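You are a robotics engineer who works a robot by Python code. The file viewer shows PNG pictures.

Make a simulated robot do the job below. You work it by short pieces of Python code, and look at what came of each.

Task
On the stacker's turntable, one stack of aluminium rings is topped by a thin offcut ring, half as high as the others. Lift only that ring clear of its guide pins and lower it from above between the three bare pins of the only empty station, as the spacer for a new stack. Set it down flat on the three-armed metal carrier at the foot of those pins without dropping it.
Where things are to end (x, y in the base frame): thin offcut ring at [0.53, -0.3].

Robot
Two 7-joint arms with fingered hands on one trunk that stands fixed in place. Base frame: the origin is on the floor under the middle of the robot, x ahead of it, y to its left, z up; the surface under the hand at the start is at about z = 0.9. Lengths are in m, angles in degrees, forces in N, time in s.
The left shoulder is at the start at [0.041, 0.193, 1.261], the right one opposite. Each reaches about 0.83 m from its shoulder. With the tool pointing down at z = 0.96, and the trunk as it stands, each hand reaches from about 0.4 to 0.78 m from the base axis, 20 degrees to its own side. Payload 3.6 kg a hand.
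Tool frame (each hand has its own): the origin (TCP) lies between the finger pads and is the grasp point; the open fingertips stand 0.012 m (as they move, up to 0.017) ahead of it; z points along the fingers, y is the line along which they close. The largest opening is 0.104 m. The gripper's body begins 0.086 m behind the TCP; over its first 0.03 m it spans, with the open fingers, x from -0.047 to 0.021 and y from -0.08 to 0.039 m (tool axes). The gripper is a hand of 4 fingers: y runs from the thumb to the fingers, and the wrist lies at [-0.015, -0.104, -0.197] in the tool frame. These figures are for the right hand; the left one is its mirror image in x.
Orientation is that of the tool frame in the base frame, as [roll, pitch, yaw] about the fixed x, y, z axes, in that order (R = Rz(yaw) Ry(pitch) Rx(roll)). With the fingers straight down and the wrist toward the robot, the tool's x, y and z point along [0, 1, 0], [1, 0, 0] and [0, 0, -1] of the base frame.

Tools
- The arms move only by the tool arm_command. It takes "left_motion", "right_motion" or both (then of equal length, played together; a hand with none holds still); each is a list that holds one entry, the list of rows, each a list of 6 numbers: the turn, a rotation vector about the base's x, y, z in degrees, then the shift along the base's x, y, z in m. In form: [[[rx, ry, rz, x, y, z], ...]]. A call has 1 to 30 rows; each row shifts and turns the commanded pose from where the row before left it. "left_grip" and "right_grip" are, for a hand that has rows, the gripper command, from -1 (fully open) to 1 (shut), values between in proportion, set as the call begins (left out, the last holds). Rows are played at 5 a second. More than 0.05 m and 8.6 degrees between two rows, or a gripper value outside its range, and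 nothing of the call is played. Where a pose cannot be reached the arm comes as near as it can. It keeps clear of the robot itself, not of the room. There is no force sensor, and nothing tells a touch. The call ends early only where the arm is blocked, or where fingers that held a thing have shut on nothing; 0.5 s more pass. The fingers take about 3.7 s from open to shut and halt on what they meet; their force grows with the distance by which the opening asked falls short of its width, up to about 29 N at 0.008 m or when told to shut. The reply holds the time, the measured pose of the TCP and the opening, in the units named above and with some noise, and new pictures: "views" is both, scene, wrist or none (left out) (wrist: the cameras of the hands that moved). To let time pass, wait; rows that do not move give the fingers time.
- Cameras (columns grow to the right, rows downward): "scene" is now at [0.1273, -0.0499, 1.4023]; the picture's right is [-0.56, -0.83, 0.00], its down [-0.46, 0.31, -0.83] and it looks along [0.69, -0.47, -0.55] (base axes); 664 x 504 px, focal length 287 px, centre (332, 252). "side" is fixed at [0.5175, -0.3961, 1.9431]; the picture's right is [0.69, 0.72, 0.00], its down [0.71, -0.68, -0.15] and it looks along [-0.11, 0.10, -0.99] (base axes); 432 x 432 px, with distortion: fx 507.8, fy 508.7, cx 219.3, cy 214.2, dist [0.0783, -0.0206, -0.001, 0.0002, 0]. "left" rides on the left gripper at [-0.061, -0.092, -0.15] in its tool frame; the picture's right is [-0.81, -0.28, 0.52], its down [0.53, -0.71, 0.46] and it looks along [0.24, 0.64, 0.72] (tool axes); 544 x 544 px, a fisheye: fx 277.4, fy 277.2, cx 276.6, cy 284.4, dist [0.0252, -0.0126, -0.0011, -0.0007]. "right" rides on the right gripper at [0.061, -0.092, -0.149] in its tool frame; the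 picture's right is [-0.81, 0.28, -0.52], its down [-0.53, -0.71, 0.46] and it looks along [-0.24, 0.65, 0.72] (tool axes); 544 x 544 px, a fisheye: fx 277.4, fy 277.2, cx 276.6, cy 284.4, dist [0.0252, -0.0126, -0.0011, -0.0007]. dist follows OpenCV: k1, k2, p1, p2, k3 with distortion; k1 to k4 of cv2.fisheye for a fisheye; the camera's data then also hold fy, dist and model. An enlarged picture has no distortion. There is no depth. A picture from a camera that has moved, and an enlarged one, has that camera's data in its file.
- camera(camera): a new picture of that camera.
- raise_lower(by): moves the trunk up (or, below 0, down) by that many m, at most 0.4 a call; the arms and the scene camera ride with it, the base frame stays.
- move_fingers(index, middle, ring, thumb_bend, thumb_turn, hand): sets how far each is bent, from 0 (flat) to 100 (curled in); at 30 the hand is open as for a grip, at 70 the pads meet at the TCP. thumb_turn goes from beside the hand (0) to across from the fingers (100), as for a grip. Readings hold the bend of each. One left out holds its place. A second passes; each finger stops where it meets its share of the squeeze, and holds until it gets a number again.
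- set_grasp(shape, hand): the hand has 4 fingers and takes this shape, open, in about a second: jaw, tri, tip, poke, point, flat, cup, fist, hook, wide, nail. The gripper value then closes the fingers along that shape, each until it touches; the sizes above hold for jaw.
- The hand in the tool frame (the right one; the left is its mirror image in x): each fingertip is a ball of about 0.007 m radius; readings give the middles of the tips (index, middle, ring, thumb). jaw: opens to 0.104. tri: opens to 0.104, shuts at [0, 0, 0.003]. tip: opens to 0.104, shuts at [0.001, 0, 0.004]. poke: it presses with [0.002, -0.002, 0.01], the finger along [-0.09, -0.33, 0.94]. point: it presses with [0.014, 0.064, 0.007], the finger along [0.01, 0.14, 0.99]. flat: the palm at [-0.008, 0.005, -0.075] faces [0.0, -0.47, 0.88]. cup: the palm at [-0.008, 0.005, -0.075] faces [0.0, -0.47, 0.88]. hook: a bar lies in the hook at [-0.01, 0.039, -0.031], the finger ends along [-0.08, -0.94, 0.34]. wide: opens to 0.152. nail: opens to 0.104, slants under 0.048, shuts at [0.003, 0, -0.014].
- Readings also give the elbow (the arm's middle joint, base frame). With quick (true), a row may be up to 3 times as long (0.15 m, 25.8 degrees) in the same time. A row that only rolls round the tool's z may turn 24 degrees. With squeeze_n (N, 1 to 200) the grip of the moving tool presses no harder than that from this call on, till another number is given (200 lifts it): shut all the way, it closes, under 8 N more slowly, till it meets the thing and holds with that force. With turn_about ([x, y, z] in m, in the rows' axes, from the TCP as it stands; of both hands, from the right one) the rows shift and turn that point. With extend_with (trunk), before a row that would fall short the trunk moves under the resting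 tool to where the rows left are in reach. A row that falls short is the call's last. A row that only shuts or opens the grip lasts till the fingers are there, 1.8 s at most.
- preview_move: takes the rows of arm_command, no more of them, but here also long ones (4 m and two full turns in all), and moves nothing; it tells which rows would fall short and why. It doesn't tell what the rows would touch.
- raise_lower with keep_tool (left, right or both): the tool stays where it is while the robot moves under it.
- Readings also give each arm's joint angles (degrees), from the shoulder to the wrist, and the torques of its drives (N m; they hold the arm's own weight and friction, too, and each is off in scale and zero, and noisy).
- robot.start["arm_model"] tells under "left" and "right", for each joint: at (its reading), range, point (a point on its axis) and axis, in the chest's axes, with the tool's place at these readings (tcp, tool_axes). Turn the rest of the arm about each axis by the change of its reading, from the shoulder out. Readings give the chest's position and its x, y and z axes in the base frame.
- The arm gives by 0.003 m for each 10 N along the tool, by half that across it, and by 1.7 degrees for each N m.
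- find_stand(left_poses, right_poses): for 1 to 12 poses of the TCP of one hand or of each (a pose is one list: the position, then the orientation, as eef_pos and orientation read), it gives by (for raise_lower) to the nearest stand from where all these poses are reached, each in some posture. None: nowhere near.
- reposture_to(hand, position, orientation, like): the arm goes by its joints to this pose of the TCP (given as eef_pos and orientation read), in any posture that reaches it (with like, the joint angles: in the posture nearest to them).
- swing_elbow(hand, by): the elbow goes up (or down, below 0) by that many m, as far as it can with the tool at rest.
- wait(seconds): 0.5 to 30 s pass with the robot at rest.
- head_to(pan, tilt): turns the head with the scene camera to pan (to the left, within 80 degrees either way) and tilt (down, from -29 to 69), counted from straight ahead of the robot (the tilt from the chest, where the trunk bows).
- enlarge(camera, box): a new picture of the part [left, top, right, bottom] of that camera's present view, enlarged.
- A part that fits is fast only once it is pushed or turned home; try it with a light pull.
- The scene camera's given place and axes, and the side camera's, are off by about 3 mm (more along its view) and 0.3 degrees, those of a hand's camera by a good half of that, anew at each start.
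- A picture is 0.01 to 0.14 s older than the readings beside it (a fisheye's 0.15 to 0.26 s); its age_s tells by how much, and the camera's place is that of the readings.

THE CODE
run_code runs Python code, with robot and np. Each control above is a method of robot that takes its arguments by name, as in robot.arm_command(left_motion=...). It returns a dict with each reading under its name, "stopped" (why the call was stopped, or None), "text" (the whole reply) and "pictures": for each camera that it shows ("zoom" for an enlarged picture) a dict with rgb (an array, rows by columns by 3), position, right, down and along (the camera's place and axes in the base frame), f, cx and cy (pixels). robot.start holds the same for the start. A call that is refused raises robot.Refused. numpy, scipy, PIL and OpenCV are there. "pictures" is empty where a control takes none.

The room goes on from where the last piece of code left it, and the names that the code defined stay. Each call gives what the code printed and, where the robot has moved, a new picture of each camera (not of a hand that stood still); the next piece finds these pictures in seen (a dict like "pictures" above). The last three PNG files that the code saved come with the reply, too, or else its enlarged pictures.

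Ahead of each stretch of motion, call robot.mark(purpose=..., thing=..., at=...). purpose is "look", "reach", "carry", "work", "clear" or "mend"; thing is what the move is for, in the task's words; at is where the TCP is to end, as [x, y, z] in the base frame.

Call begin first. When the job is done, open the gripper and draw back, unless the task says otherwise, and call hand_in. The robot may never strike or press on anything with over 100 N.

Request:
begin()

```text
The code runs in /workdir/runs/start0.
t: 0.0
left_eef_pos: [0.4123, -0.0818, 1.3426]
left_orientation: [-180.0, 0.1, 90.1]
left_finger_gap: 0.1038
left_shape: jaw
left_bend: [30.0, 30.0, 30.0, 30.0, 97.0]
left_fingertips: [[-0.0063, 0.0579, 0.003], [0.0107, 0.0586, 0.0041], [0.0276, 0.0601, -0.0002], [-0.0005, -0.059, 0.0017]]
left_joint angles: [150.4, 8.9, -85.3, 90.3, 95.4, -95.5, 81.9]
left_joint torques: [12.53, 3.14, 5.73, -4.94, -0.6, 0.13, -0.14]
left_elbow: [0.2728, 0.2104, 1.4737]
right_eef_pos: [0.2795, -0.4142, 1.3555]
right_orientation: [179.9, 0.0, 90.1]
right_finger_gap: 0.1037
right_shape: jaw
right_bend: [30.0, 30.0, 30.0, 30.0, 97.0]
right_fingertips: [[0.0058, 0.0579, 0.0031], [-0.0115, 0.0592, 0.0041], [-0.0283, 0.0587, 0.0006], [-0.0003, -0.0592, 0.0021]]
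right_joint angles: [66.9, 100.7, 8.7, 108.3, -72.9, 105.9, -159.6]
right_joint torques: [2.6, 8.04, 4.6, -1.98, -0.28, -0.61, 0.07]
right_elbow: [0.017, -0.4973, 1.3275]
trunk travel left (down, up): [-0.485, 0.051]
chest position: [0.0222, -0.0, 1.2659]
chest axes: [[0.9511, 0.0002, -0.3088], [-0.0002, 1.0, 0.0], [0.3088, 0.0001, 0.9511]]
head pan, tilt: [-34.2, 33.4]
at 0 s; pictures: scene, right, left, side
```

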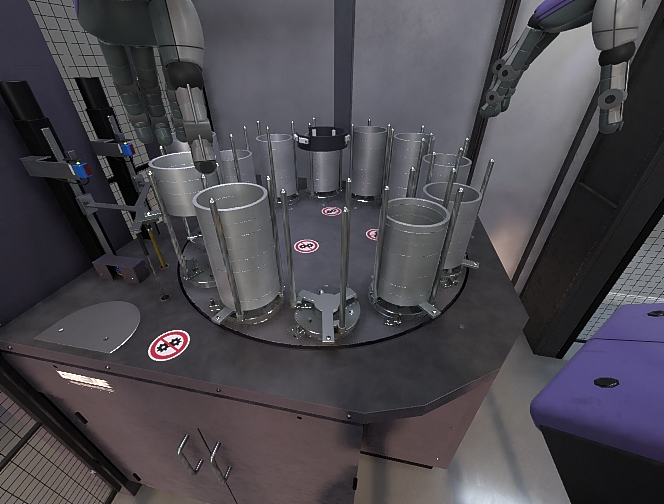

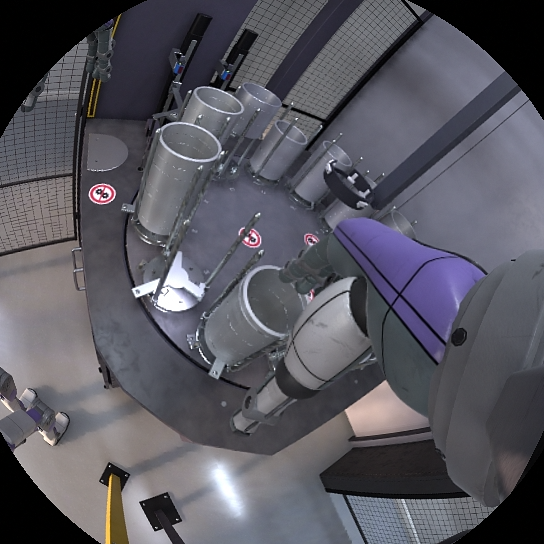

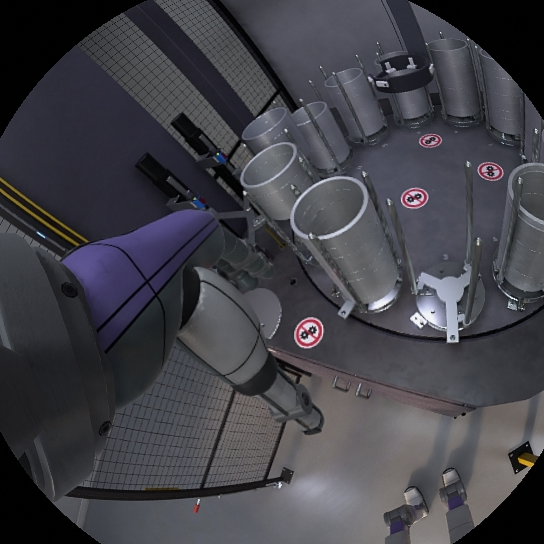

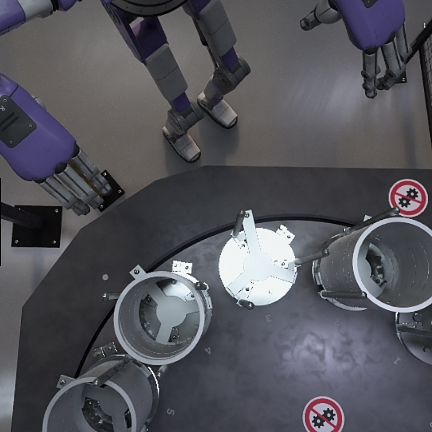

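```python
from PIL import Image
import os, json
print(robot.start.keys())
print(json.dumps(robot.start['arm_model'],default=str))
for k,v in robot.start['pictures'].items():
    print(k,{a:b for a,b in v.items() if a!='rgb'})
z1=robot.enlarge(camera='scene',box=[180,165,300,285])['pictures']['zoom']
z2=robot.enlarge(camera='scene',box=[365,165,485,285])['pictures']['zoom']
z3=robot.enlarge(camera='scene',box=[140,100,500,360])['pictures']['zoom']
print({a:b for a,b in z1.items() if a!='rgb'}, z1['rgb'].shape)
```

```text
dict_keys(['stopped', 'text', 't', 'left_eef_pos', 'left_orientation', 'left_finger_gap', 'left_shape', 'left_bend', 'left_fingertips', 'left_joint angles', 'left_joint torques', 'left_elbow', 'right_eef_pos', 'right_orientation', 'right_finger_gap', 'right_shape', 'right_bend', 'right_fingertips', 'right_joint angles', 'right_joint torques', 'right_elbow', 'trunk travel left (down, up)', 'chest position', 'chest axes', 'head pan, tilt', 'pictures', 'arm_model'])
{"left": {"at": [150.39, 8.91, -85.25, 90.29, 95.41, -95.55, 81.94], "range": [[-66.0, 170.0], [-23.0, 147.0], [-147.0, 147.0], [2.0, 144.0], [-164.0, 164.0], [-115.0, 115.0], [-172.0, 172.0]], "point": [[0.02, 0.1246, 0.0], [0.02, 0.1926, 0.0], [0.0657, 0.2071, 0.0804], [0.1724, 0.2122, 0.2731], [0.1868, 0.1258, 0.3139], [0.1872, -0.0672, 0.3473], [0.2322, -0.0672, 0.3158]], "axis": [[0.0, -1.0, 0.0], [-0.8694, 0.0, 0.494], [-0.4881, -0.1548, -0.859], [0.8728, -0.0817, -0.4812], [-0.0018, 0.9853, -0.1707], [-0.5682, -0.1415, -0.8106], [-0.8188, -0.0002, 0.574]], "slides": [false, false, false, false, false, false, false], "tcp": [0.3474, -0.0822, 0.1919], "tool_axes": [[-0.0009, 1.0, -0.001], [0.9512, 0.0012, 0.3085], [0.3085, -0.0007, -0.9512]]}, "right": {"at": [66.88, 100.72, 8.73, 108.32,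 -72.91, 105.92, -159.58], "range": [[-66.0, 170.0], [-23.0, 147.0], [-147.0, 147.0], [2.0, 144.0], [-164.0, 164.0], [-115.0, 115.0], [-172.0, 172.0]], "point": [[0.02, -0.1246, 0.0], [0.02, -0.1926, 0.0], [0.004, -0.2846, 0.0068], [-0.0261, -0.4983, 0.051], [-0.0016, -0.4944, 0.1444], [0.0556, -0.4286, 0.3198], [0.1007, -0.4286, 0.2883]], "axis": [[0.0, -1.0, 0.0], [-0.3927, 0.0, -0.9197], [-0.1711, -0.9825, 0.073], [-0.9528, 0.1838, 0.2418], [0.292, 0.3356, 0.8956], [-0.2003, 0.9371, -0.2859], [0.8192, 0.0001, -0.5735]], "slides": [false, false, false, false, false, false, false], "tcp": [0.2159, -0.4136, 0.1645], "tool_axes": [[-0.0002, 1.0, -0.0001], [0.951, 0.0002, 0.3091], [0.3091, -0.0001, -0.951]]}}
scene {'position': array([ 0.1273, -0.0499,  1.4023]), 'right': array([-0.5619, -0.8272,  0.    ]), 'down': array([-0.4555,  0.3094, -0.8347]), 'along': array([ 0.6905, -0.469 , -0.5506]), 'f': 287.3, 'cx': 332.0, 'cy': 252.0, 'age_s': 0.021}
right {'position': array([ 0.1875, -0.3536,  1.5074]), 'right': array([ 0.2748, -0.8099,  0.5182]), 'down': array([-0.714 , -0.5327, -0.4543]), 'along': array([ 0.644 , -0.2452, -0.7247]), 'f': 277.4, 'cx': 276.6, 'cy': 284.4, 'fy': 277.2, 'dist': array([ 0.0252, -0.0126, -0.0011, -0.0007]), 'model': 'fisheye', 'age_s': 0.262}
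left {'position': array([ 0.3197, -0.1425,  1.4932]), 'right': array([-0.2753, -0.8103, -0.5173]), 'down': array([-0.7139,  0.5327, -0.4545]), 'along': array([ 0.6438,  0.2441, -0.7251]), 'f': 277.4, 'cx': 276.6, 'cy': 284.4, 'fy': 277.2, 'dist': array([ 0.0252, -0.0126, -0.0011, -0.0007]), 'model': 'fisheye', 'age_s': 0.239}
side {'position': array([ 0.5175, -0.3961,  1.9431]), 'right': array([0.6915, 0.7224, 0.    ]), 'down': array([ 0.7142, -0.6837, -0.1499]), 'along': array([-0.1083,  0.1037, -0.9887]), 'f': 507.8, 'cx': 219.3, 'cy': 214.2, 'fy': 508.7, 'dist': array([ 0.0783, -0.0206, -0.001 ,  0.0002,  0.    ]), 'model': 'radial', 'age_s': 0.084}
{'position': array([ 0.1273, -0.0499,  1.4023]), 'right': array([-0.5619, -0.8272,  0.    ]), 'down': array([-0.4555,  0.3094, -0.8347]), 'along': array([ 0.6905, -0.469 , -0.5506]), 'f': 1206.8, 'cx': 718.4, 'cy': 365.4, 'age_s': 0.021} (504, 664, 3)
at 0 s; pictures: 002_zoom.png, 003_zoom.png, 004_zoom.png
```

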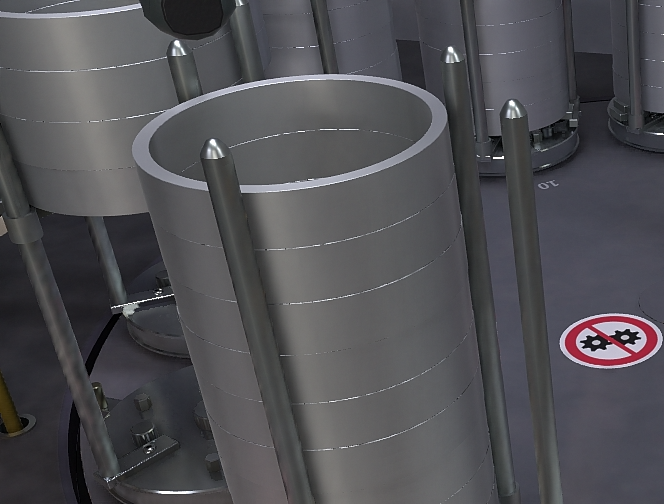

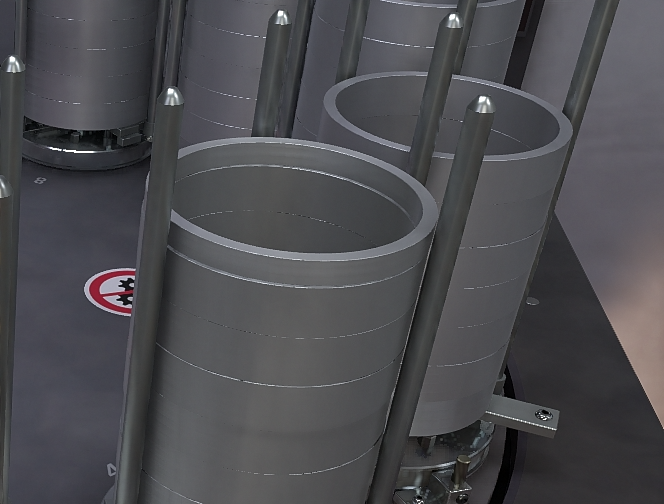

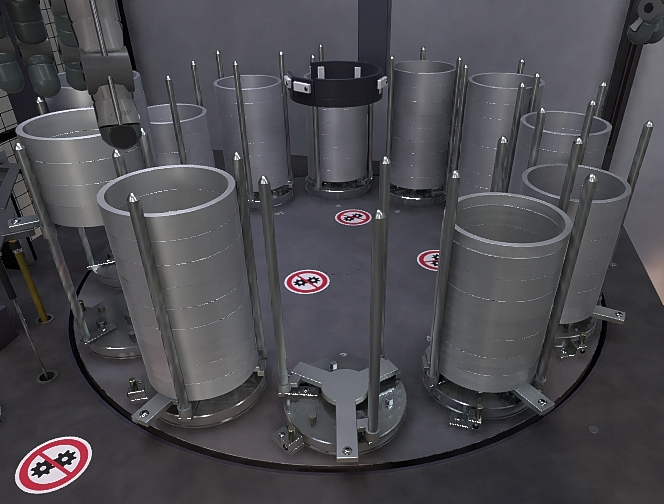

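```python
Z={}
def zoom(name,cam,box):
    p=robot.enlarge(camera=cam,box=box)['pictures']['zoom']; Z[name]=p
    return p
Z['sc_src']=z2; Z['sc_all']=z3; Z['sc_l']=z1
zoom('side_src','side',[95,250,225,380])
zoom('side_dst','side',[200,200,320,320])
zoom('sc_dst','scene',[265,180,385,355])
for k in Z: print(k,Z[k]['rgb'].shape,{a:b for a,b in Z[k].items() if a!='rgb'})
```

```text
sc_src (504, 664, 3) {'position': array([ 0.1273, -0.0499,  1.4023]), 'right': array([-0.5619, -0.8272,  0.    ]), 'down': array([-0.4555,  0.3094, -0.8347]), 'along': array([ 0.6905, -0.469 , -0.5506]), 'f': 1206.8, 'cx': -58.6, 'cy': 365.4, 'age_s': 0.021}
sc_all (504, 664, 3) {'position': array([ 0.1273, -0.0499,  1.4023]), 'right': array([-0.5619, -0.8272,  0.    ]), 'down': array([-0.4555,  0.3094, -0.8347]), 'along': array([ 0.6905, -0.469 , -0.5506]), 'f': 530.0, 'cx': 354.1, 'cy': 292.6, 'age_s': 0.021}
sc_l (504, 664, 3) {'position': array([ 0.1273, -0.0499,  1.4023]), 'right': array([-0.5619, -0.8272,  0.    ]), 'down': array([-0.4555,  0.3094, -0.8347]), 'along': array([ 0.6905, -0.469 , -0.5506]), 'f': 1206.8, 'cx': 718.4, 'cy': 365.4, 'age_s': 0.021}
side_src (432, 432, 3) {'position': array([ 0.5175, -0.3961,  1.9431]), 'right': array([0.6915, 0.7224, 0.    ]), 'down': array([ 0.7142, -0.6837, -0.1499]), 'along': array([-0.1083,  0.1037, -0.9887]), 'f': 1694.2, 'cx': 412.8, 'cy': -117.8, 'age_s': 0.084}
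side_dst (432, 432, 3) {'position': array([ 0.5175, -0.3961,  1.9431]), 'right': array([0.6915, 0.7224, 0.    ]), 'down': array([ 0.7142, -0.6837, -0.1499]), 'along': array([-0.1083,  0.1037, -0.9887]), 'f': 1832.7, 'cx': 69.6, 'cy': 51.4, 'age_s': 0.084}
sc_dst (504, 664, 3) {'position': array([ 0.1273, -0.0499,  1.4023]), 'right': array([-0.5619, -0.8272,  0.    ]), 'down': array([-0.4555,  0.3094, -0.8347]), 'along': array([ 0.6905, -0.469 , -0.5506]), 'f': 827.5, 'cx': 352.2, 'cy': 207.4, 'age_s': 0.021}
at 0 s; pictures: 005_zoom.png, 006_zoom.png, 007_zoom.png
```

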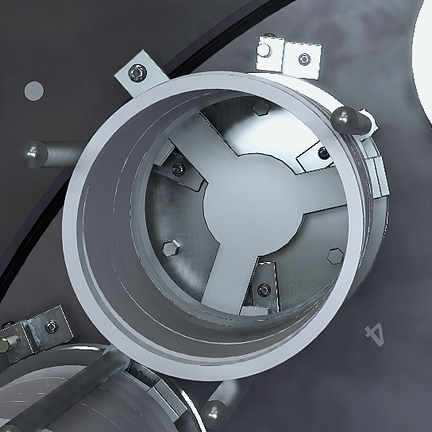

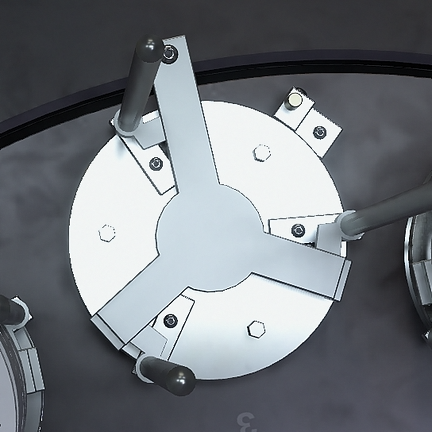

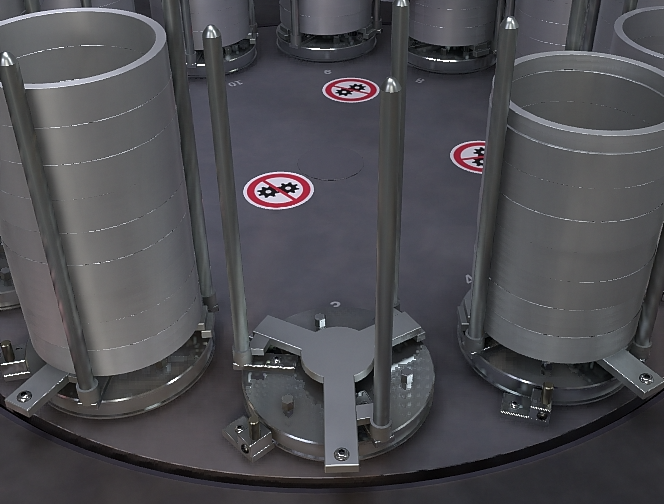

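```python
import cv2
from scipy.spatial.transform import Rotation as Rot
from scipy.optimize import least_squares
np.set_printoptions(precision=4,suppress=True,linewidth=150)
def camR(p): return np.array([p['right'],p['down'],p['along']])
def ray(p,u,v):
    K=np.array([[p['f'],0,p['cx']],[0,p.get('fy',p['f']),p['cy']],[0,0,1.]])
    if p.get('model')=='fisheye':
        x=cv2.fisheye.undistortPoints(np.array([[[u,v]]],float),K,np.array(p['dist']))[0,0]
    elif p.get('model')=='radial':
        x=cv2.undistortPoints(np.array([[[u,v]]],float),K,np.array(p['dist']))[0,0]
    else: x=[(u-p['cx'])/p['f'],(v-p['cy'])/p['f']]
    d=camR(p).T@np.array([x[0],x[1],1.]); return np.array(p['position']),d/np.linalg.norm(d)
def proj(p,X):
    X=np.atleast_2d(np.array(X,float)); c=(X-p['position'])@camR(p).T
    K=np.array([[p['f'],0,p['cx']],[0,p.get('fy',p['f']),p['cy']],[0,0,1.]])
    if p.get('model')=='fisheye':
        return cv2.fisheye.projectPoints(c[None],np.zeros(3),np.zeros(3),K,np.array(p['dist']))[0][0]
    d=np.array(p['dist']) if p.get('model')=='radial' else np.zeros(5)
    return cv2.projectPoints(c,np.zeros(3),np.zeros(3),K,d)[0][:,0]
def tri(obs):
    A=np.zeros((3,3));b=np.zeros(3);rs=[]
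    for p,u,v in obs:
        o,d=ray(p,u,v);M=np.eye(3)-np.outer(d,d);A+=M;b+=M@o;rs.append((o,M))
    X=np.linalg.solve(A,b)
    return X,[round(float(np.linalg.norm(M@(X-o))),4) for o,M in rs]
def onz(p,u,v,z):
    o,d=ray(p,u,v);return o+d*(z-o[2])/d[2]
print('src pins')
print(tri([(Z['sc_src'],172,90),(Z['side_src'],343,120)]))
print(tri([(Z['sc_src'],483,99),(Z['side_src'],33,154)]))
print(tri([(Z['sc_src'],281,13),(Z['side_src'],214,415)]))
print('dst pins')
print(tri([(Z['sc_dst'],392,80),(Z['side_dst'],150,48)]))
print(tri([(Z['sc_all'],386,157),(Z['side_dst'],182,381)]))
print('carrier',tri([(Z['sc_dst'],338,354),(Z['side_dst'],210,236)]))
print('screw',tri([(Z['sc_dst'],342,454),(Z['side_dst'],169,53)]))
zoom('l_dst','left',[370,145,520,355])
zoom('r_src','right',[195,235,345,385])
zoom('r_dst','right',[120,170,280,330])
```

```text
src pins
(array([ 0.4893, -0.4138,  1.2134]), [0.0026, 0.0026])
(array([ 0.4081, -0.5187,  1.2122]), [0.0024, 0.0024])
(array([ 0.54  , -0.5365,  1.2127]), [0.0031, 0.0031])
dst pins
(array([ 0.4574, -0.2972,  1.2134]), [0.0025, 0.0025])
(array([ 0.5603, -0.3807,  1.2146]), [0.0032, 0.0032])
carrier (array([ 0.5325, -0.3086,  0.9473]), [0.0025, 0.0025])
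screw (array([ 0.4458, -0.2551,  0.9512]), [0.0022, 0.0022])
at 0 s; pictures: 008_zoom.png, 009_zoom.png, 010_zoom.png
```

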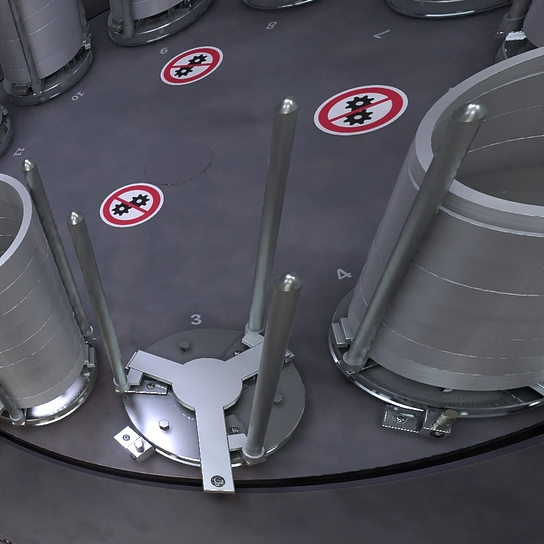

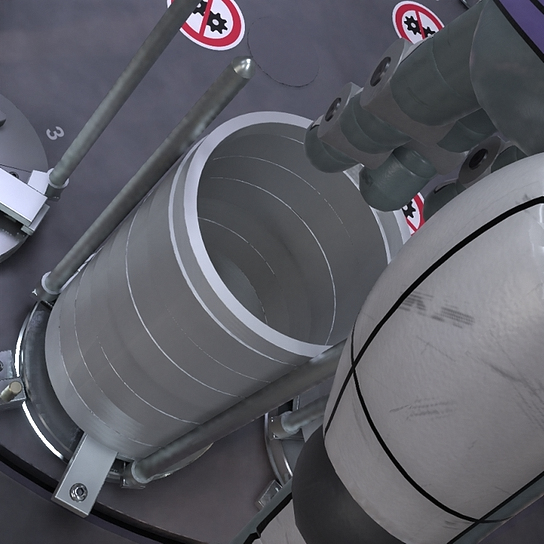

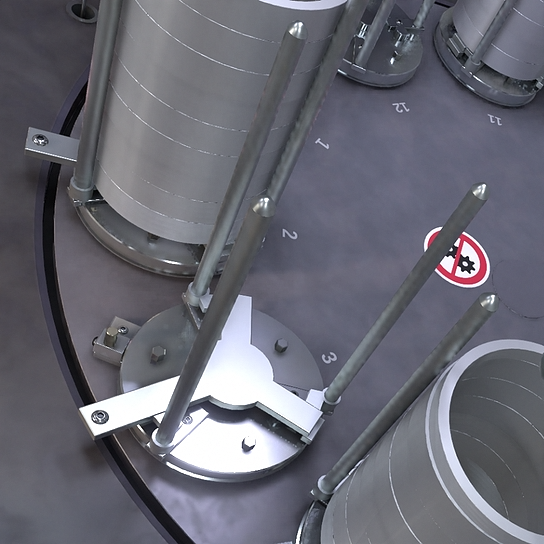

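```python
from PIL import ImageDraw
print(tri([(Z['sc_dst'],212,26),(Z['l_dst'],75,213),(Z['r_dst'],299,24)]))
L={'sA':[0.4893,-0.4138,1.2134],'sB':[0.4081,-0.5187,1.2122],'sC':[0.54,-0.5365,1.2127],
   'dA':[0.4574,-0.2972,1.2134],'dB':[0.5603,-0.3807,1.2146],
   'dC':list(tri([(Z['sc_dst'],212,26),(Z['l_dst'],75,213),(Z['r_dst'],299,24)])[0]),
   'dscrew':[0.4458,-0.2551,0.9512],
   'sscrew':list(tri([(Z['sc_dst'],646,378),(Z['side_src'],138,72),(Z['r_src'],78,492)])[0]),
   'lscrew':list(tri([(Z['sc_dst'],24,397),(Z['r_dst'],40,140)])[0])}
print(L)
S=robot.start['pictures']
T={}
def tile(cam,X,half=42,base=None):
    b=(base or S)[cam]
    u,v=proj(b,X)[0]; H,W=b['rgb'].shape[:2]
    if not(0<=u<W and 0<=v<H): return None
    hw=W/12;hh=H/12
    l=int(np.clip(u-hw,0,W-2*hw)); t=int(np.clip(v-hh,0,H-2*hh))
    return robot.enlarge(camera=cam,box=[l,t,int(l+2*hw),int(t+2*hh)])['pictures']['zoom']
for k,X in L.items():
    for cam in ['scene','side','left','right']:
        T[k,cam]=tile(cam,X)
def crop(p,c,half,sc):
    x0=int(round(c[0]))-half;y0=int(round(c[1]))-half
    im=Image.fromarray(p['rgb']).crop((x0,y0,x0+2*half,y0+2*half)).resize((2*half*sc,)*2,Image.BICUBIC)
    return im,(x0,y0)
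keys=list(L);ORG={}
for n in range(3):
    M=Image.new('RGB',(1280,960))
    for i,k in enumerate(keys[3*n:3*n+3]):
        for j,cam in enumerate(['scene','side','left','right']):
            p=T[k,cam]
            if p is None: continue
            im,o=crop(p,proj(p,L[k])[0],40,4);ORG[k,cam]=(o,j*320,i*320)
            ImageDraw.Draw(im).text((3,3),k+' '+cam,fill=(255,255,0))
            M.paste(im,(j*320,i*320))
    M.save(f'm{n}.png')
```

```text
(array([ 0.5802, -0.2478,  1.2152]), [0.0045, 0.0048, 0.0004])
{'sA': [0.4893, -0.4138, 1.2134], 'sB': [0.4081, -0.5187, 1.2122], 'sC': [0.54, -0.5365, 1.2127], 'dA': [0.4574, -0.2972, 1.2134], 'dB': [0.5603, -0.3807, 1.2146], 'dC': [np.float64(0.5801883710577848), np.float64(-0.24780598762340533), np.float64(1.2151869897281706)], 'dscrew': [0.4458, -0.2551, 0.9512], 'sscrew': [np.float64(0.37728578914598265), np.float64(-0.48590368173532417), np.float64(0.9498618439251568)], 'lscrew': [np.float64(0.6171603173452979), np.float64(-0.09203935919816122), np.float64(0.9539055018370778)]}
at 0 s; pictures: m0.png, m1.png, m2.png
```

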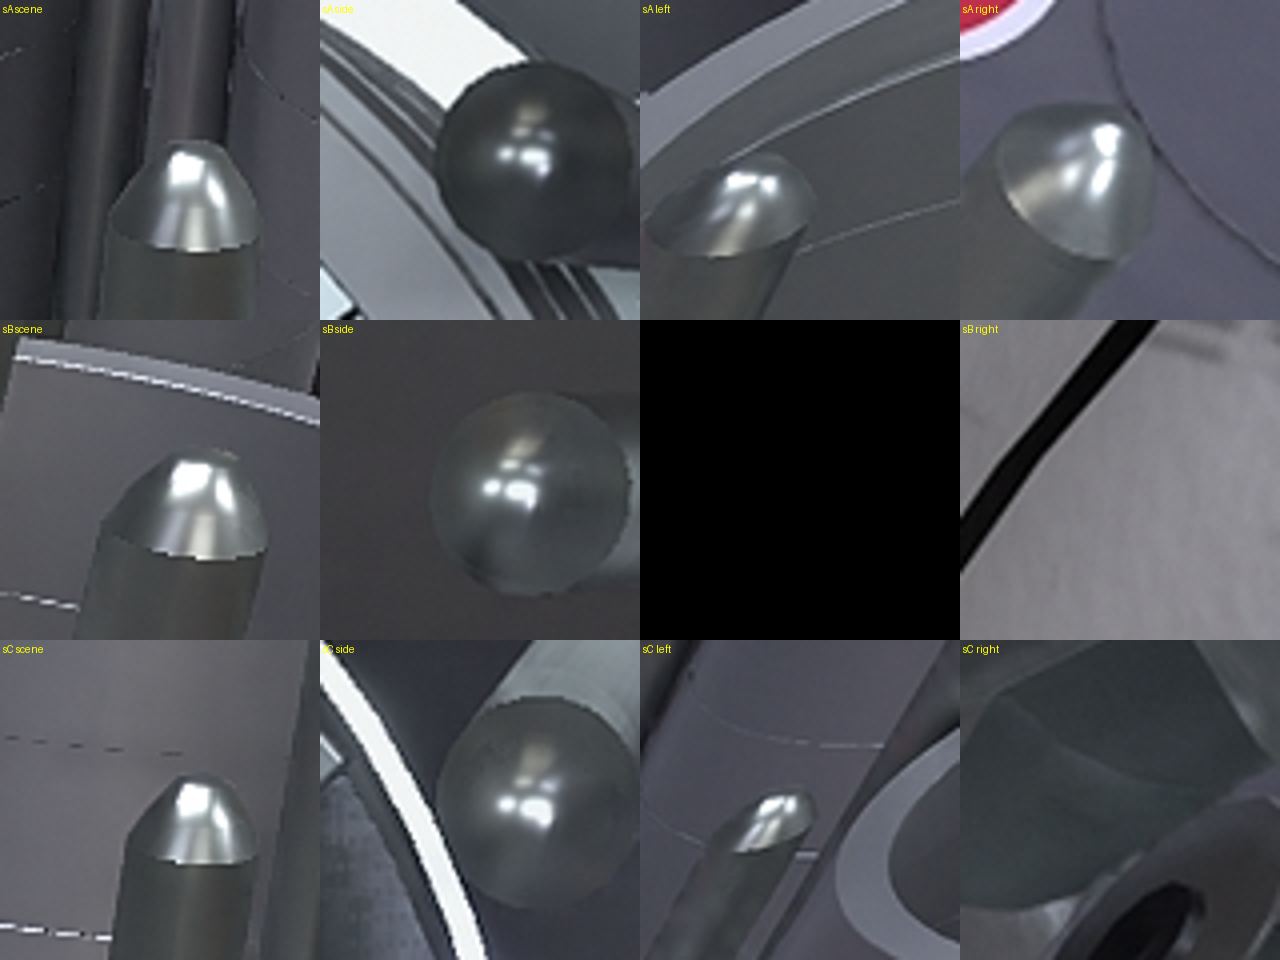

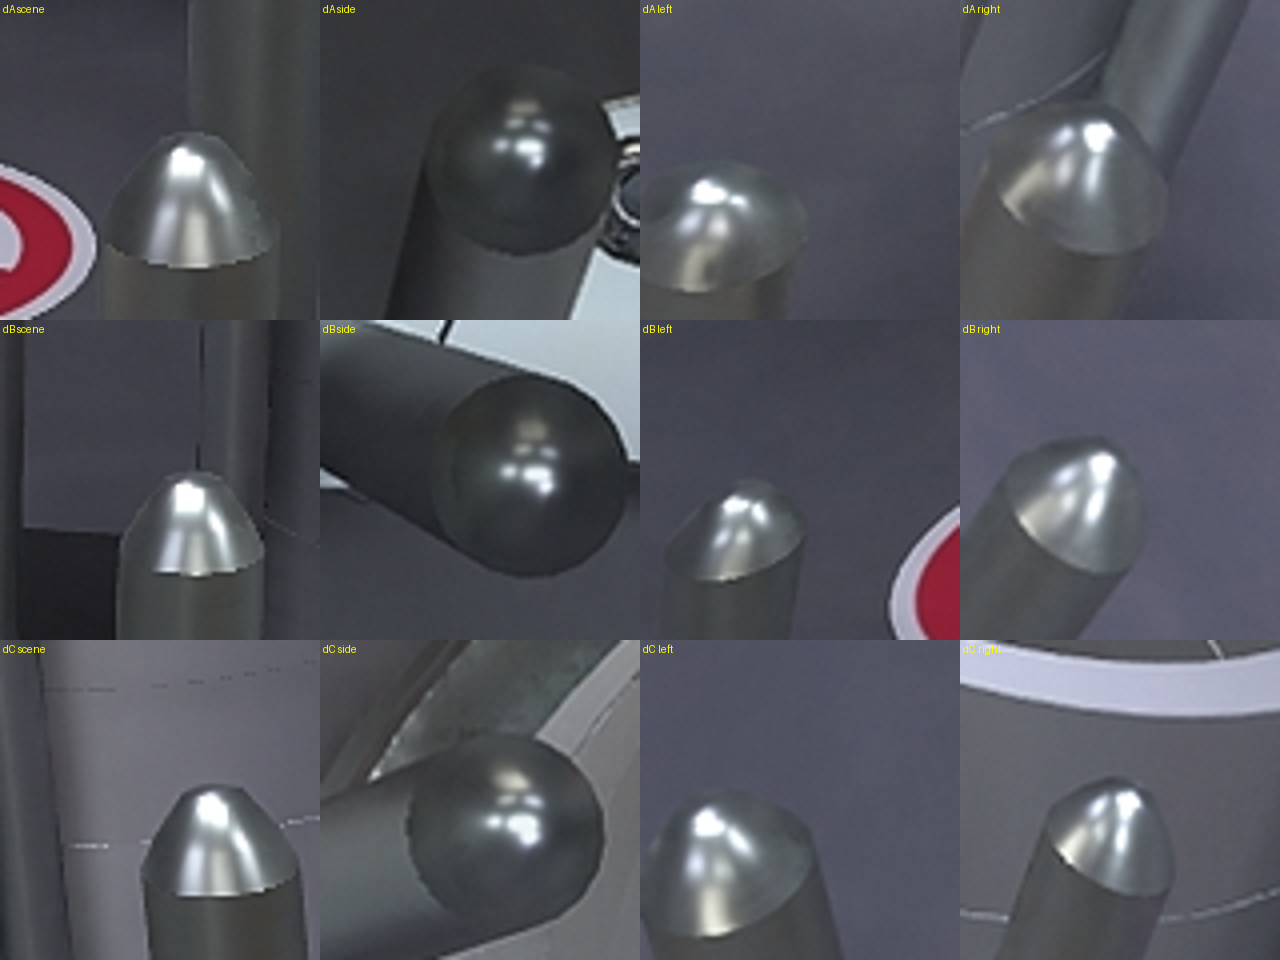

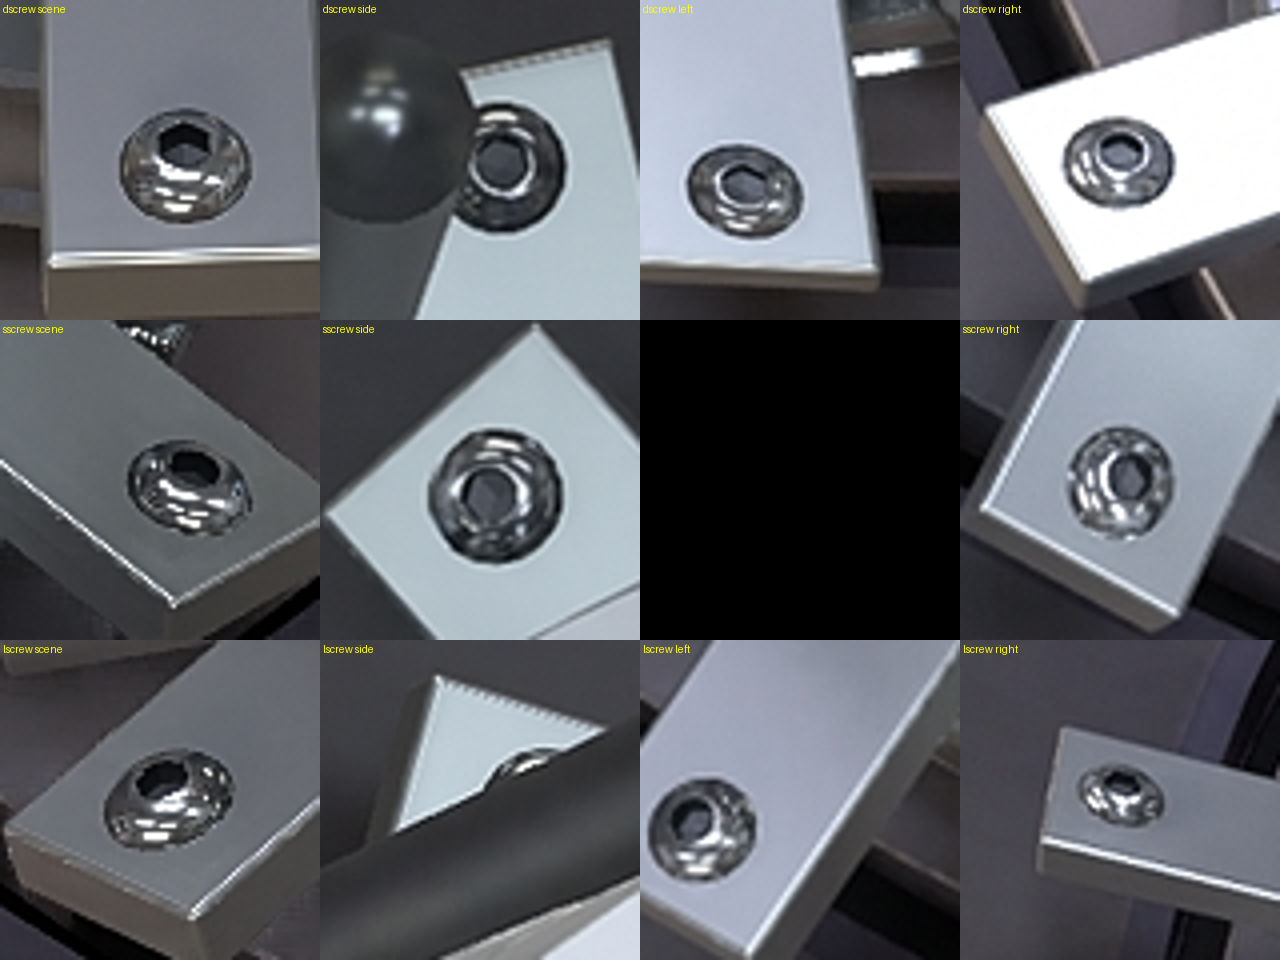

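```python
clicks={('sA','scene'):(185,222),('sA','side'):(534,161),('sA','left'):(731,215),('sA','right'):(1073,182),
('sB','scene'):(184,526),('sB','side'):(531,494),('sC','scene'):(192,840),('sC','side'):(538,803),('sC','left'):(764,826),
('dA','scene'):(190,230),('dA','side'):(522,159),('dA','left'):(718,227),('dA','right'):(1077,180),
('dB','scene'):(192,548),('dB','side'):(530,477),('dB','left'):(736,538),('dB','right'):(1074,507),
('dC','scene'):(220,868),('dC','side'):(506,831),('dC','left'):(728,866),('dC','right'):(1110,847),
('dscrew','scene'):(185,167),('dscrew','side'):(501,168),('dscrew','left'):(745,192),('dscrew','right'):(1119,162),
('sscrew','scene'):(190,489),('sscrew','side'):(496,496),('sscrew','right'):(1120,484),
('lscrew','scene'):(169,800),('lscrew','left'):(702,830),('lscrew','right'):(1121,796)}
OBS=[]
for (k,cam),(x,y) in clicks.items():
    (x0,y0),ox,oy=ORG[k,cam]
    OBS.append((k,cam,T[k,cam],x0+(x-ox)/4,y0+(y-oy)/4))
cams=['scene','side','left','right']
def corr(p,d):
    q=dict(p);R=camR(p); R2=Rot.from_rotvec(d[3:]).as_matrix()@R
    q['position']=np.array(p['position'])+R.T@d[:3];q['right'],q['down'],q['along']=R2;return q
sig={'scene':(0.003,0.3),'side':(0.003,0.3),'left':(0.002,0.2),'right':(0.002,0.2)}
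def res(x,show=False):
    D={c:x[6*i:6*i+6] for i,c in enumerate(cams)};P={k:x[24+3*i:27+3*i] for i,k in enumerate(keys)}
    r=[]
    for k,c,p,u,v in OBS:
        o,d=ray(corr(p,D[c]),u,v);e=(P[k]-o);e=e-d*(d@e);r+=list(e/0.0003)
        if show: print(k,c,round(np.linalg.norm(e)*1000,2),end='; ')
    for c in cams:
        r+=list(D[c][:3]/np.array([1,1,1.5])/sig[c][0])+list(np.degrees(D[c][3:])/sig[c][1])
    zs=np.array([P[k][2] for k in keys[:6]]);r+=list((zs-zs.mean())/0.0002)
    zs=np.array([P[k][2] for k in keys[6:]]);r+=list((zs-zs.mean())/0.0002)
    return np.array(r)
x0=np.r_[np.zeros(24),np.concatenate([L[k] for k in keys])]
s=least_squares(res,x0,x_scale=0.001);res(s.x,True);print()
cov=np.linalg.inv(s.jac.T@s.jac);sd=np.sqrt(np.diag(cov))
D={c:s.x[6*i:6*i+6] for i,c in enumerate(cams)};P={k:s.x[24+3*i:27+3*i] for i,k in enumerate(keys)}
for c in cams: print(c,D[c][:3],np.degrees(D[c][3:]))
for i,k in enumerate(keys): print(k,P[k],sd[24+3*i:27+3*i])
for g in 'sd':
    c=np.mean([P[g+a] for a in 'ABC'],0);print(g,c,[(round(np.linalg.norm(P[g+a]-c),4),round(np.degrees(np.arctan2(*(P[g+a]-c)[1::-1])),1)) for a in 'ABC'])
zoom('sc_ring','scene',[372,180,462,248]);zoom('side_ring','side',[106,262,214,370])
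Image.fromarray(Z['sc_ring']['rgb']).resize((1328,1008),Image.BICUBIC).save('a.png')
Image.fromarray(Z['side_ring']['rgb']).resize((1296,1296),Image.BICUBIC).save('b.png')
```

```text
sA scene 0.01; sA side 0.06; sA left 0.17; sA right 0.19; sB scene 0.1; sB side 0.07; sC scene 0.11; sC side 0.06; sC left 0.14; dA scene 0.11; dA side 0.07; dA left 0.15; dA right 0.12; dB scene 0.19; dB side 0.04; dB left 0.1; dB right 0.14; dC scene 0.08; dC side 0.03; dC left 0.18; dC right 0.11; dscrew scene 0.01; dscrew side 0.09; dscrew left 0.09; dscrew right 0.12; sscrew scene 0.05; sscrew side 0.05; sscrew right 0.06; lscrew scene 0.08; lscrew left 0.08; lscrew right 0.02; 
scene [-0.0036 -0.0004 -0.0049] [0.1694 0.2485 0.1971]
side [-0.0008 -0.0012 -0.0018] [-0.0453 -0.0998 -0.163 ]
left [ 0.003  -0.0006  0.0023] [-0.0468 -0.0594  0.0287]
right [-0.0001 -0.0008 -0.0018] [-0.0403  0.1633 -0.0328]
sA [ 0.4901 -0.4104  1.2091] [0.0021 0.0017 0.0024]
sB [ 0.4088 -0.5163  1.2093] [0.0019 0.0022 0.0024]
sC [ 0.5411 -0.5341  1.2093] [0.0024 0.0023 0.0025]
dA [ 0.4578 -0.293   1.2092] [0.002  0.0014 0.0024]
dB [ 0.5617 -0.3772  1.2092] [0.0024 0.0017 0.0024]
dC [ 0.5826 -0.2453  1.2092] [0.0025 0.0014 0.0024]
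dscrew [ 0.4466 -0.2515  0.9476] [0.0022 0.0015 0.0041]
sscrew [ 0.3773 -0.4841  0.9476] [0.002  0.0023 0.0041]
lscrew [ 0.6229 -0.085   0.9476] [0.0031 0.0019 0.0041]
s [ 0.48   -0.4869  1.2092] [(np.float64(0.0772), np.float64(82.5)), (np.float64(0.0771), np.float64(-157.6)), (np.float64(0.0772), np.float64(-37.6))]
d [ 0.534  -0.3052  1.2092] [(np.float64(0.0772), np.float64(170.9)), (np.float64(0.0772), np.float64(-69.0)), (np.float64(0.0771), np.float64(50.9))]
at 0 s; pictures: a.png, b.png
```

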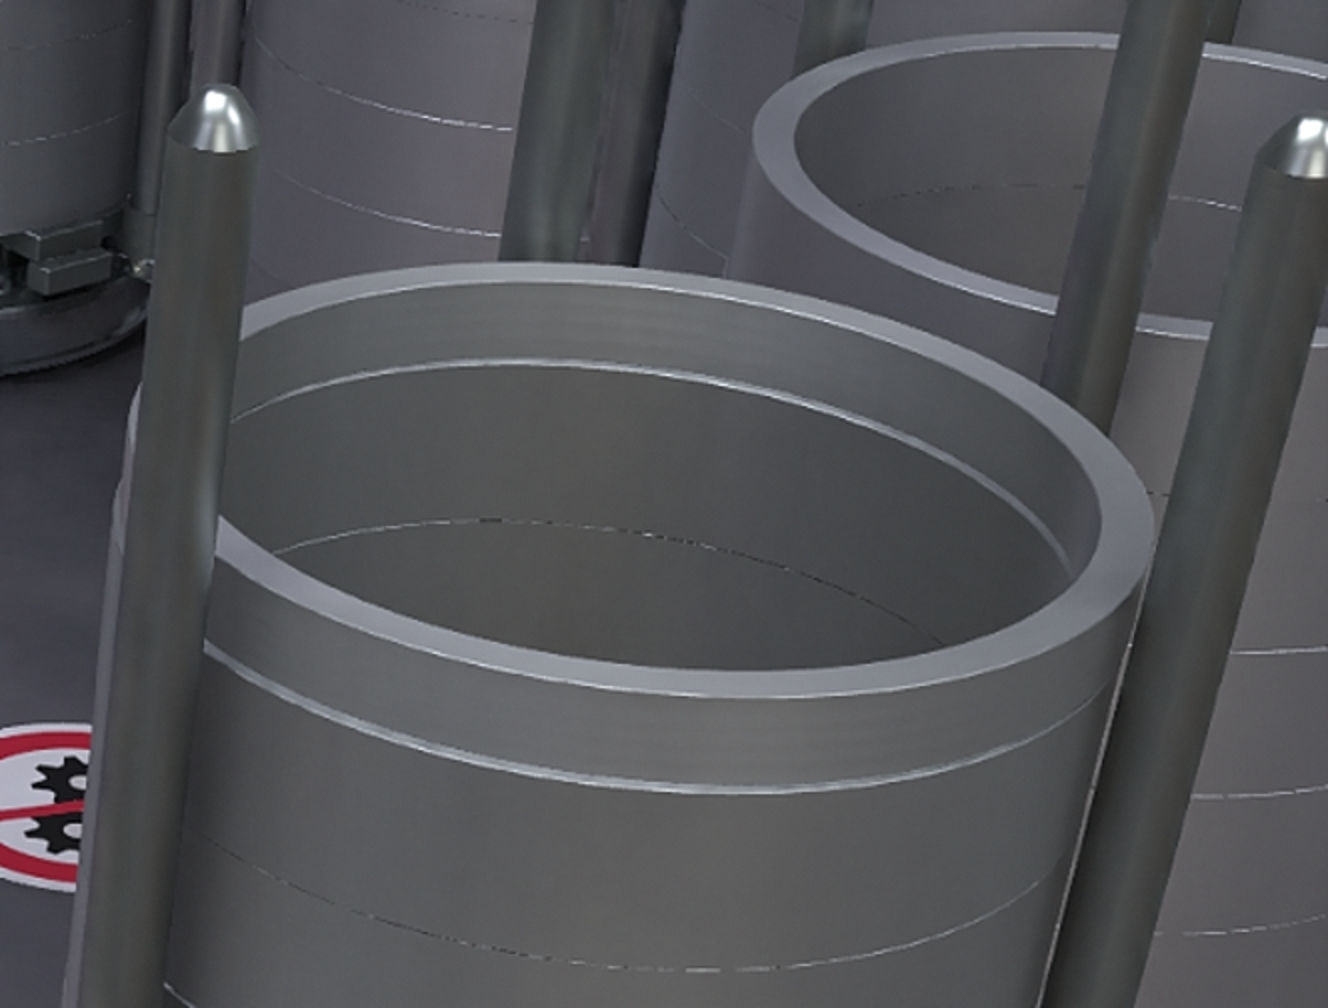

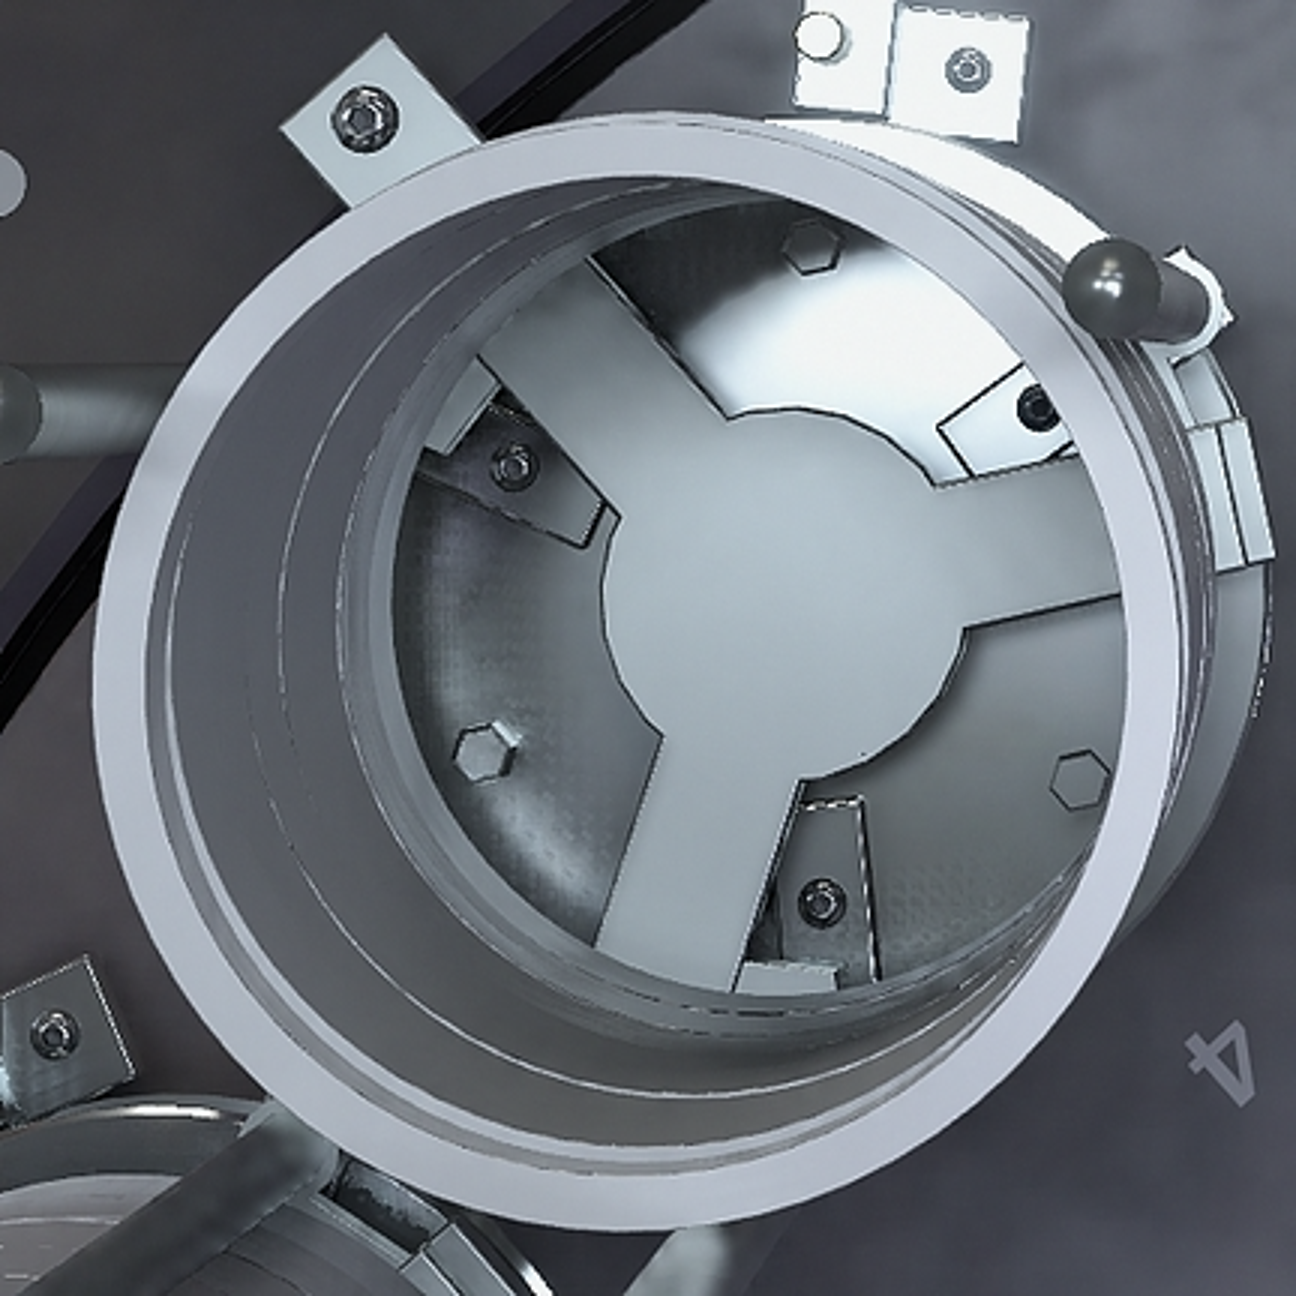

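```python
pa=corr(Z['sc_ring'],D['scene']);pb=corr(Z['side_ring'],D['side'])
outer=[(pa,np.array([(300,287),(540,262),(750,281),(950,341),(1100,436),(1154,525),(1100,613),(950,676),(740,697),(500,664),(300,598)])/2),
       (pb,np.array([(93,680),(640,1231),(1177,680),(650,124),(185,367),(350,210),(270,1099)])/3)]
inner=[(pa,np.array([(300,315),(540,281),(750,302),(950,367),(1101,520),(1050,598),(950,642),(740,670),(500,641),(300,567)])/2),
       (pb,np.array([(144,680),(640,1176),(1127,680),(650,175)])/3)]
def rr(x):
    r=[]
    for grp,R in((outer,x[3]),(inner,x[4])):
        for p,pts in grp:
            for u,v in pts: r.append(np.linalg.norm(onz(p,u,v,x[2])[:2]-x[:2])-R)
    return np.array(r)*1000
s=least_squares(rr,[.48,-.487,1.16,.068,.06]);print(s.x,s.fun.round(1));RING=s.x
# bottom edge of the thin ring
for u,v in [(300,690),(500,758),(740,787),(950,762)]:
    f=least_squares(lambda z:np.linalg.norm(onz(pa,u/2,v/2,z[0])[:2]-RING[:2])-RING[3],[1.14]);print('bottom',f.x)
for u,v in [(700,970)]:
    f=least_squares(lambda z:np.linalg.norm(onz(pa,u/2,v/2,z[0])[:2]-RING[:2])-RING[3],[1.11]);print('next',f.x)
print('pin dia',50/T['sB','side']['f']*((P['sB']-S['side']['position'])@S['side']['along']), 174/4/T['dA','scene']['f']*((P['dA']-corr(S['scene'],D['scene'])['position'])@S['scene']['along']))
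CS=np.mean([P['s'+a] for a in 'ABC'],0);CD=np.mean([P['d'+a] for a in 'ABC'],0)
pl=corr(Z['sc_l'],D['scene']);ps=corr(Z['sc_src'],D['scene'])
print('left stack pins',[onz(pl,u,v,1.2092) for u,v in [(215,154),(453,59),(178,52)]])
print('right stack pins',[onz(ps,u,v,1.2092) for u,v in [(452,24)]],[onz(corr(Z['sc_all'],D['scene']),u,v,1.2092) for u,v in [(649,126),(541,112)]])
p=corr(Z['side_dst'],D['side'])
print('carrier centre',onz(p,210,236,0.9476),'arm ends',[onz(p,u,v,0.9476)-CD for u,v in [(345,279),(108,333),(170,38)]])
zoom('sc_rh','scene',[464,0,664,150]);zoom('sc_lh','scene',[60,0,300,180]);zoom('side_rh','side',[0,70,150,220])
```

```text
[ 0.4807 -0.4889  1.1478  0.0694  0.0624] [ 0.1 -0.1  0.8 -0.1 -0.9  0.1 -0.6 -0.2  0.6 -0.7 -0.6 -0.1  0.1 -0.   0.1  0.7  0.3  0.5 -0.5 -0.5 -0.2 -0.4  0.2 -0.3 -0.5  0.4  0.2 -0.2  0.4
  0.4  0.6  0.5]
bottom [1.1353]
bottom [1.1348]
bottom [1.1344]
bottom [1.1347]
next [1.1067]
pin dia 0.011826032291443493 0.011440933800495998
left stack pins [array([ 0.6098, -0.1276,  1.2092]), array([ 0.6604, -0.2515,  1.2092]), array([ 0.7434, -0.1453,  1.2092])]
right stack pins [array([ 0.4883, -0.6031,  1.2092])] [array([ 0.4806, -0.7346,  1.2092]), array([ 0.6012, -0.6734,  1.2092])]
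carrier centre [ 0.5334 -0.305   0.9476] arm ends [array([ 0.0664,  0.0365, -0.2616]), array([-0.0017, -0.0758, -0.2616]), array([-0.0934,  0.0607, -0.2616])]
at 0 s; pictures: 047_zoom.png, 048_zoom.png, 049_zoom.png
```

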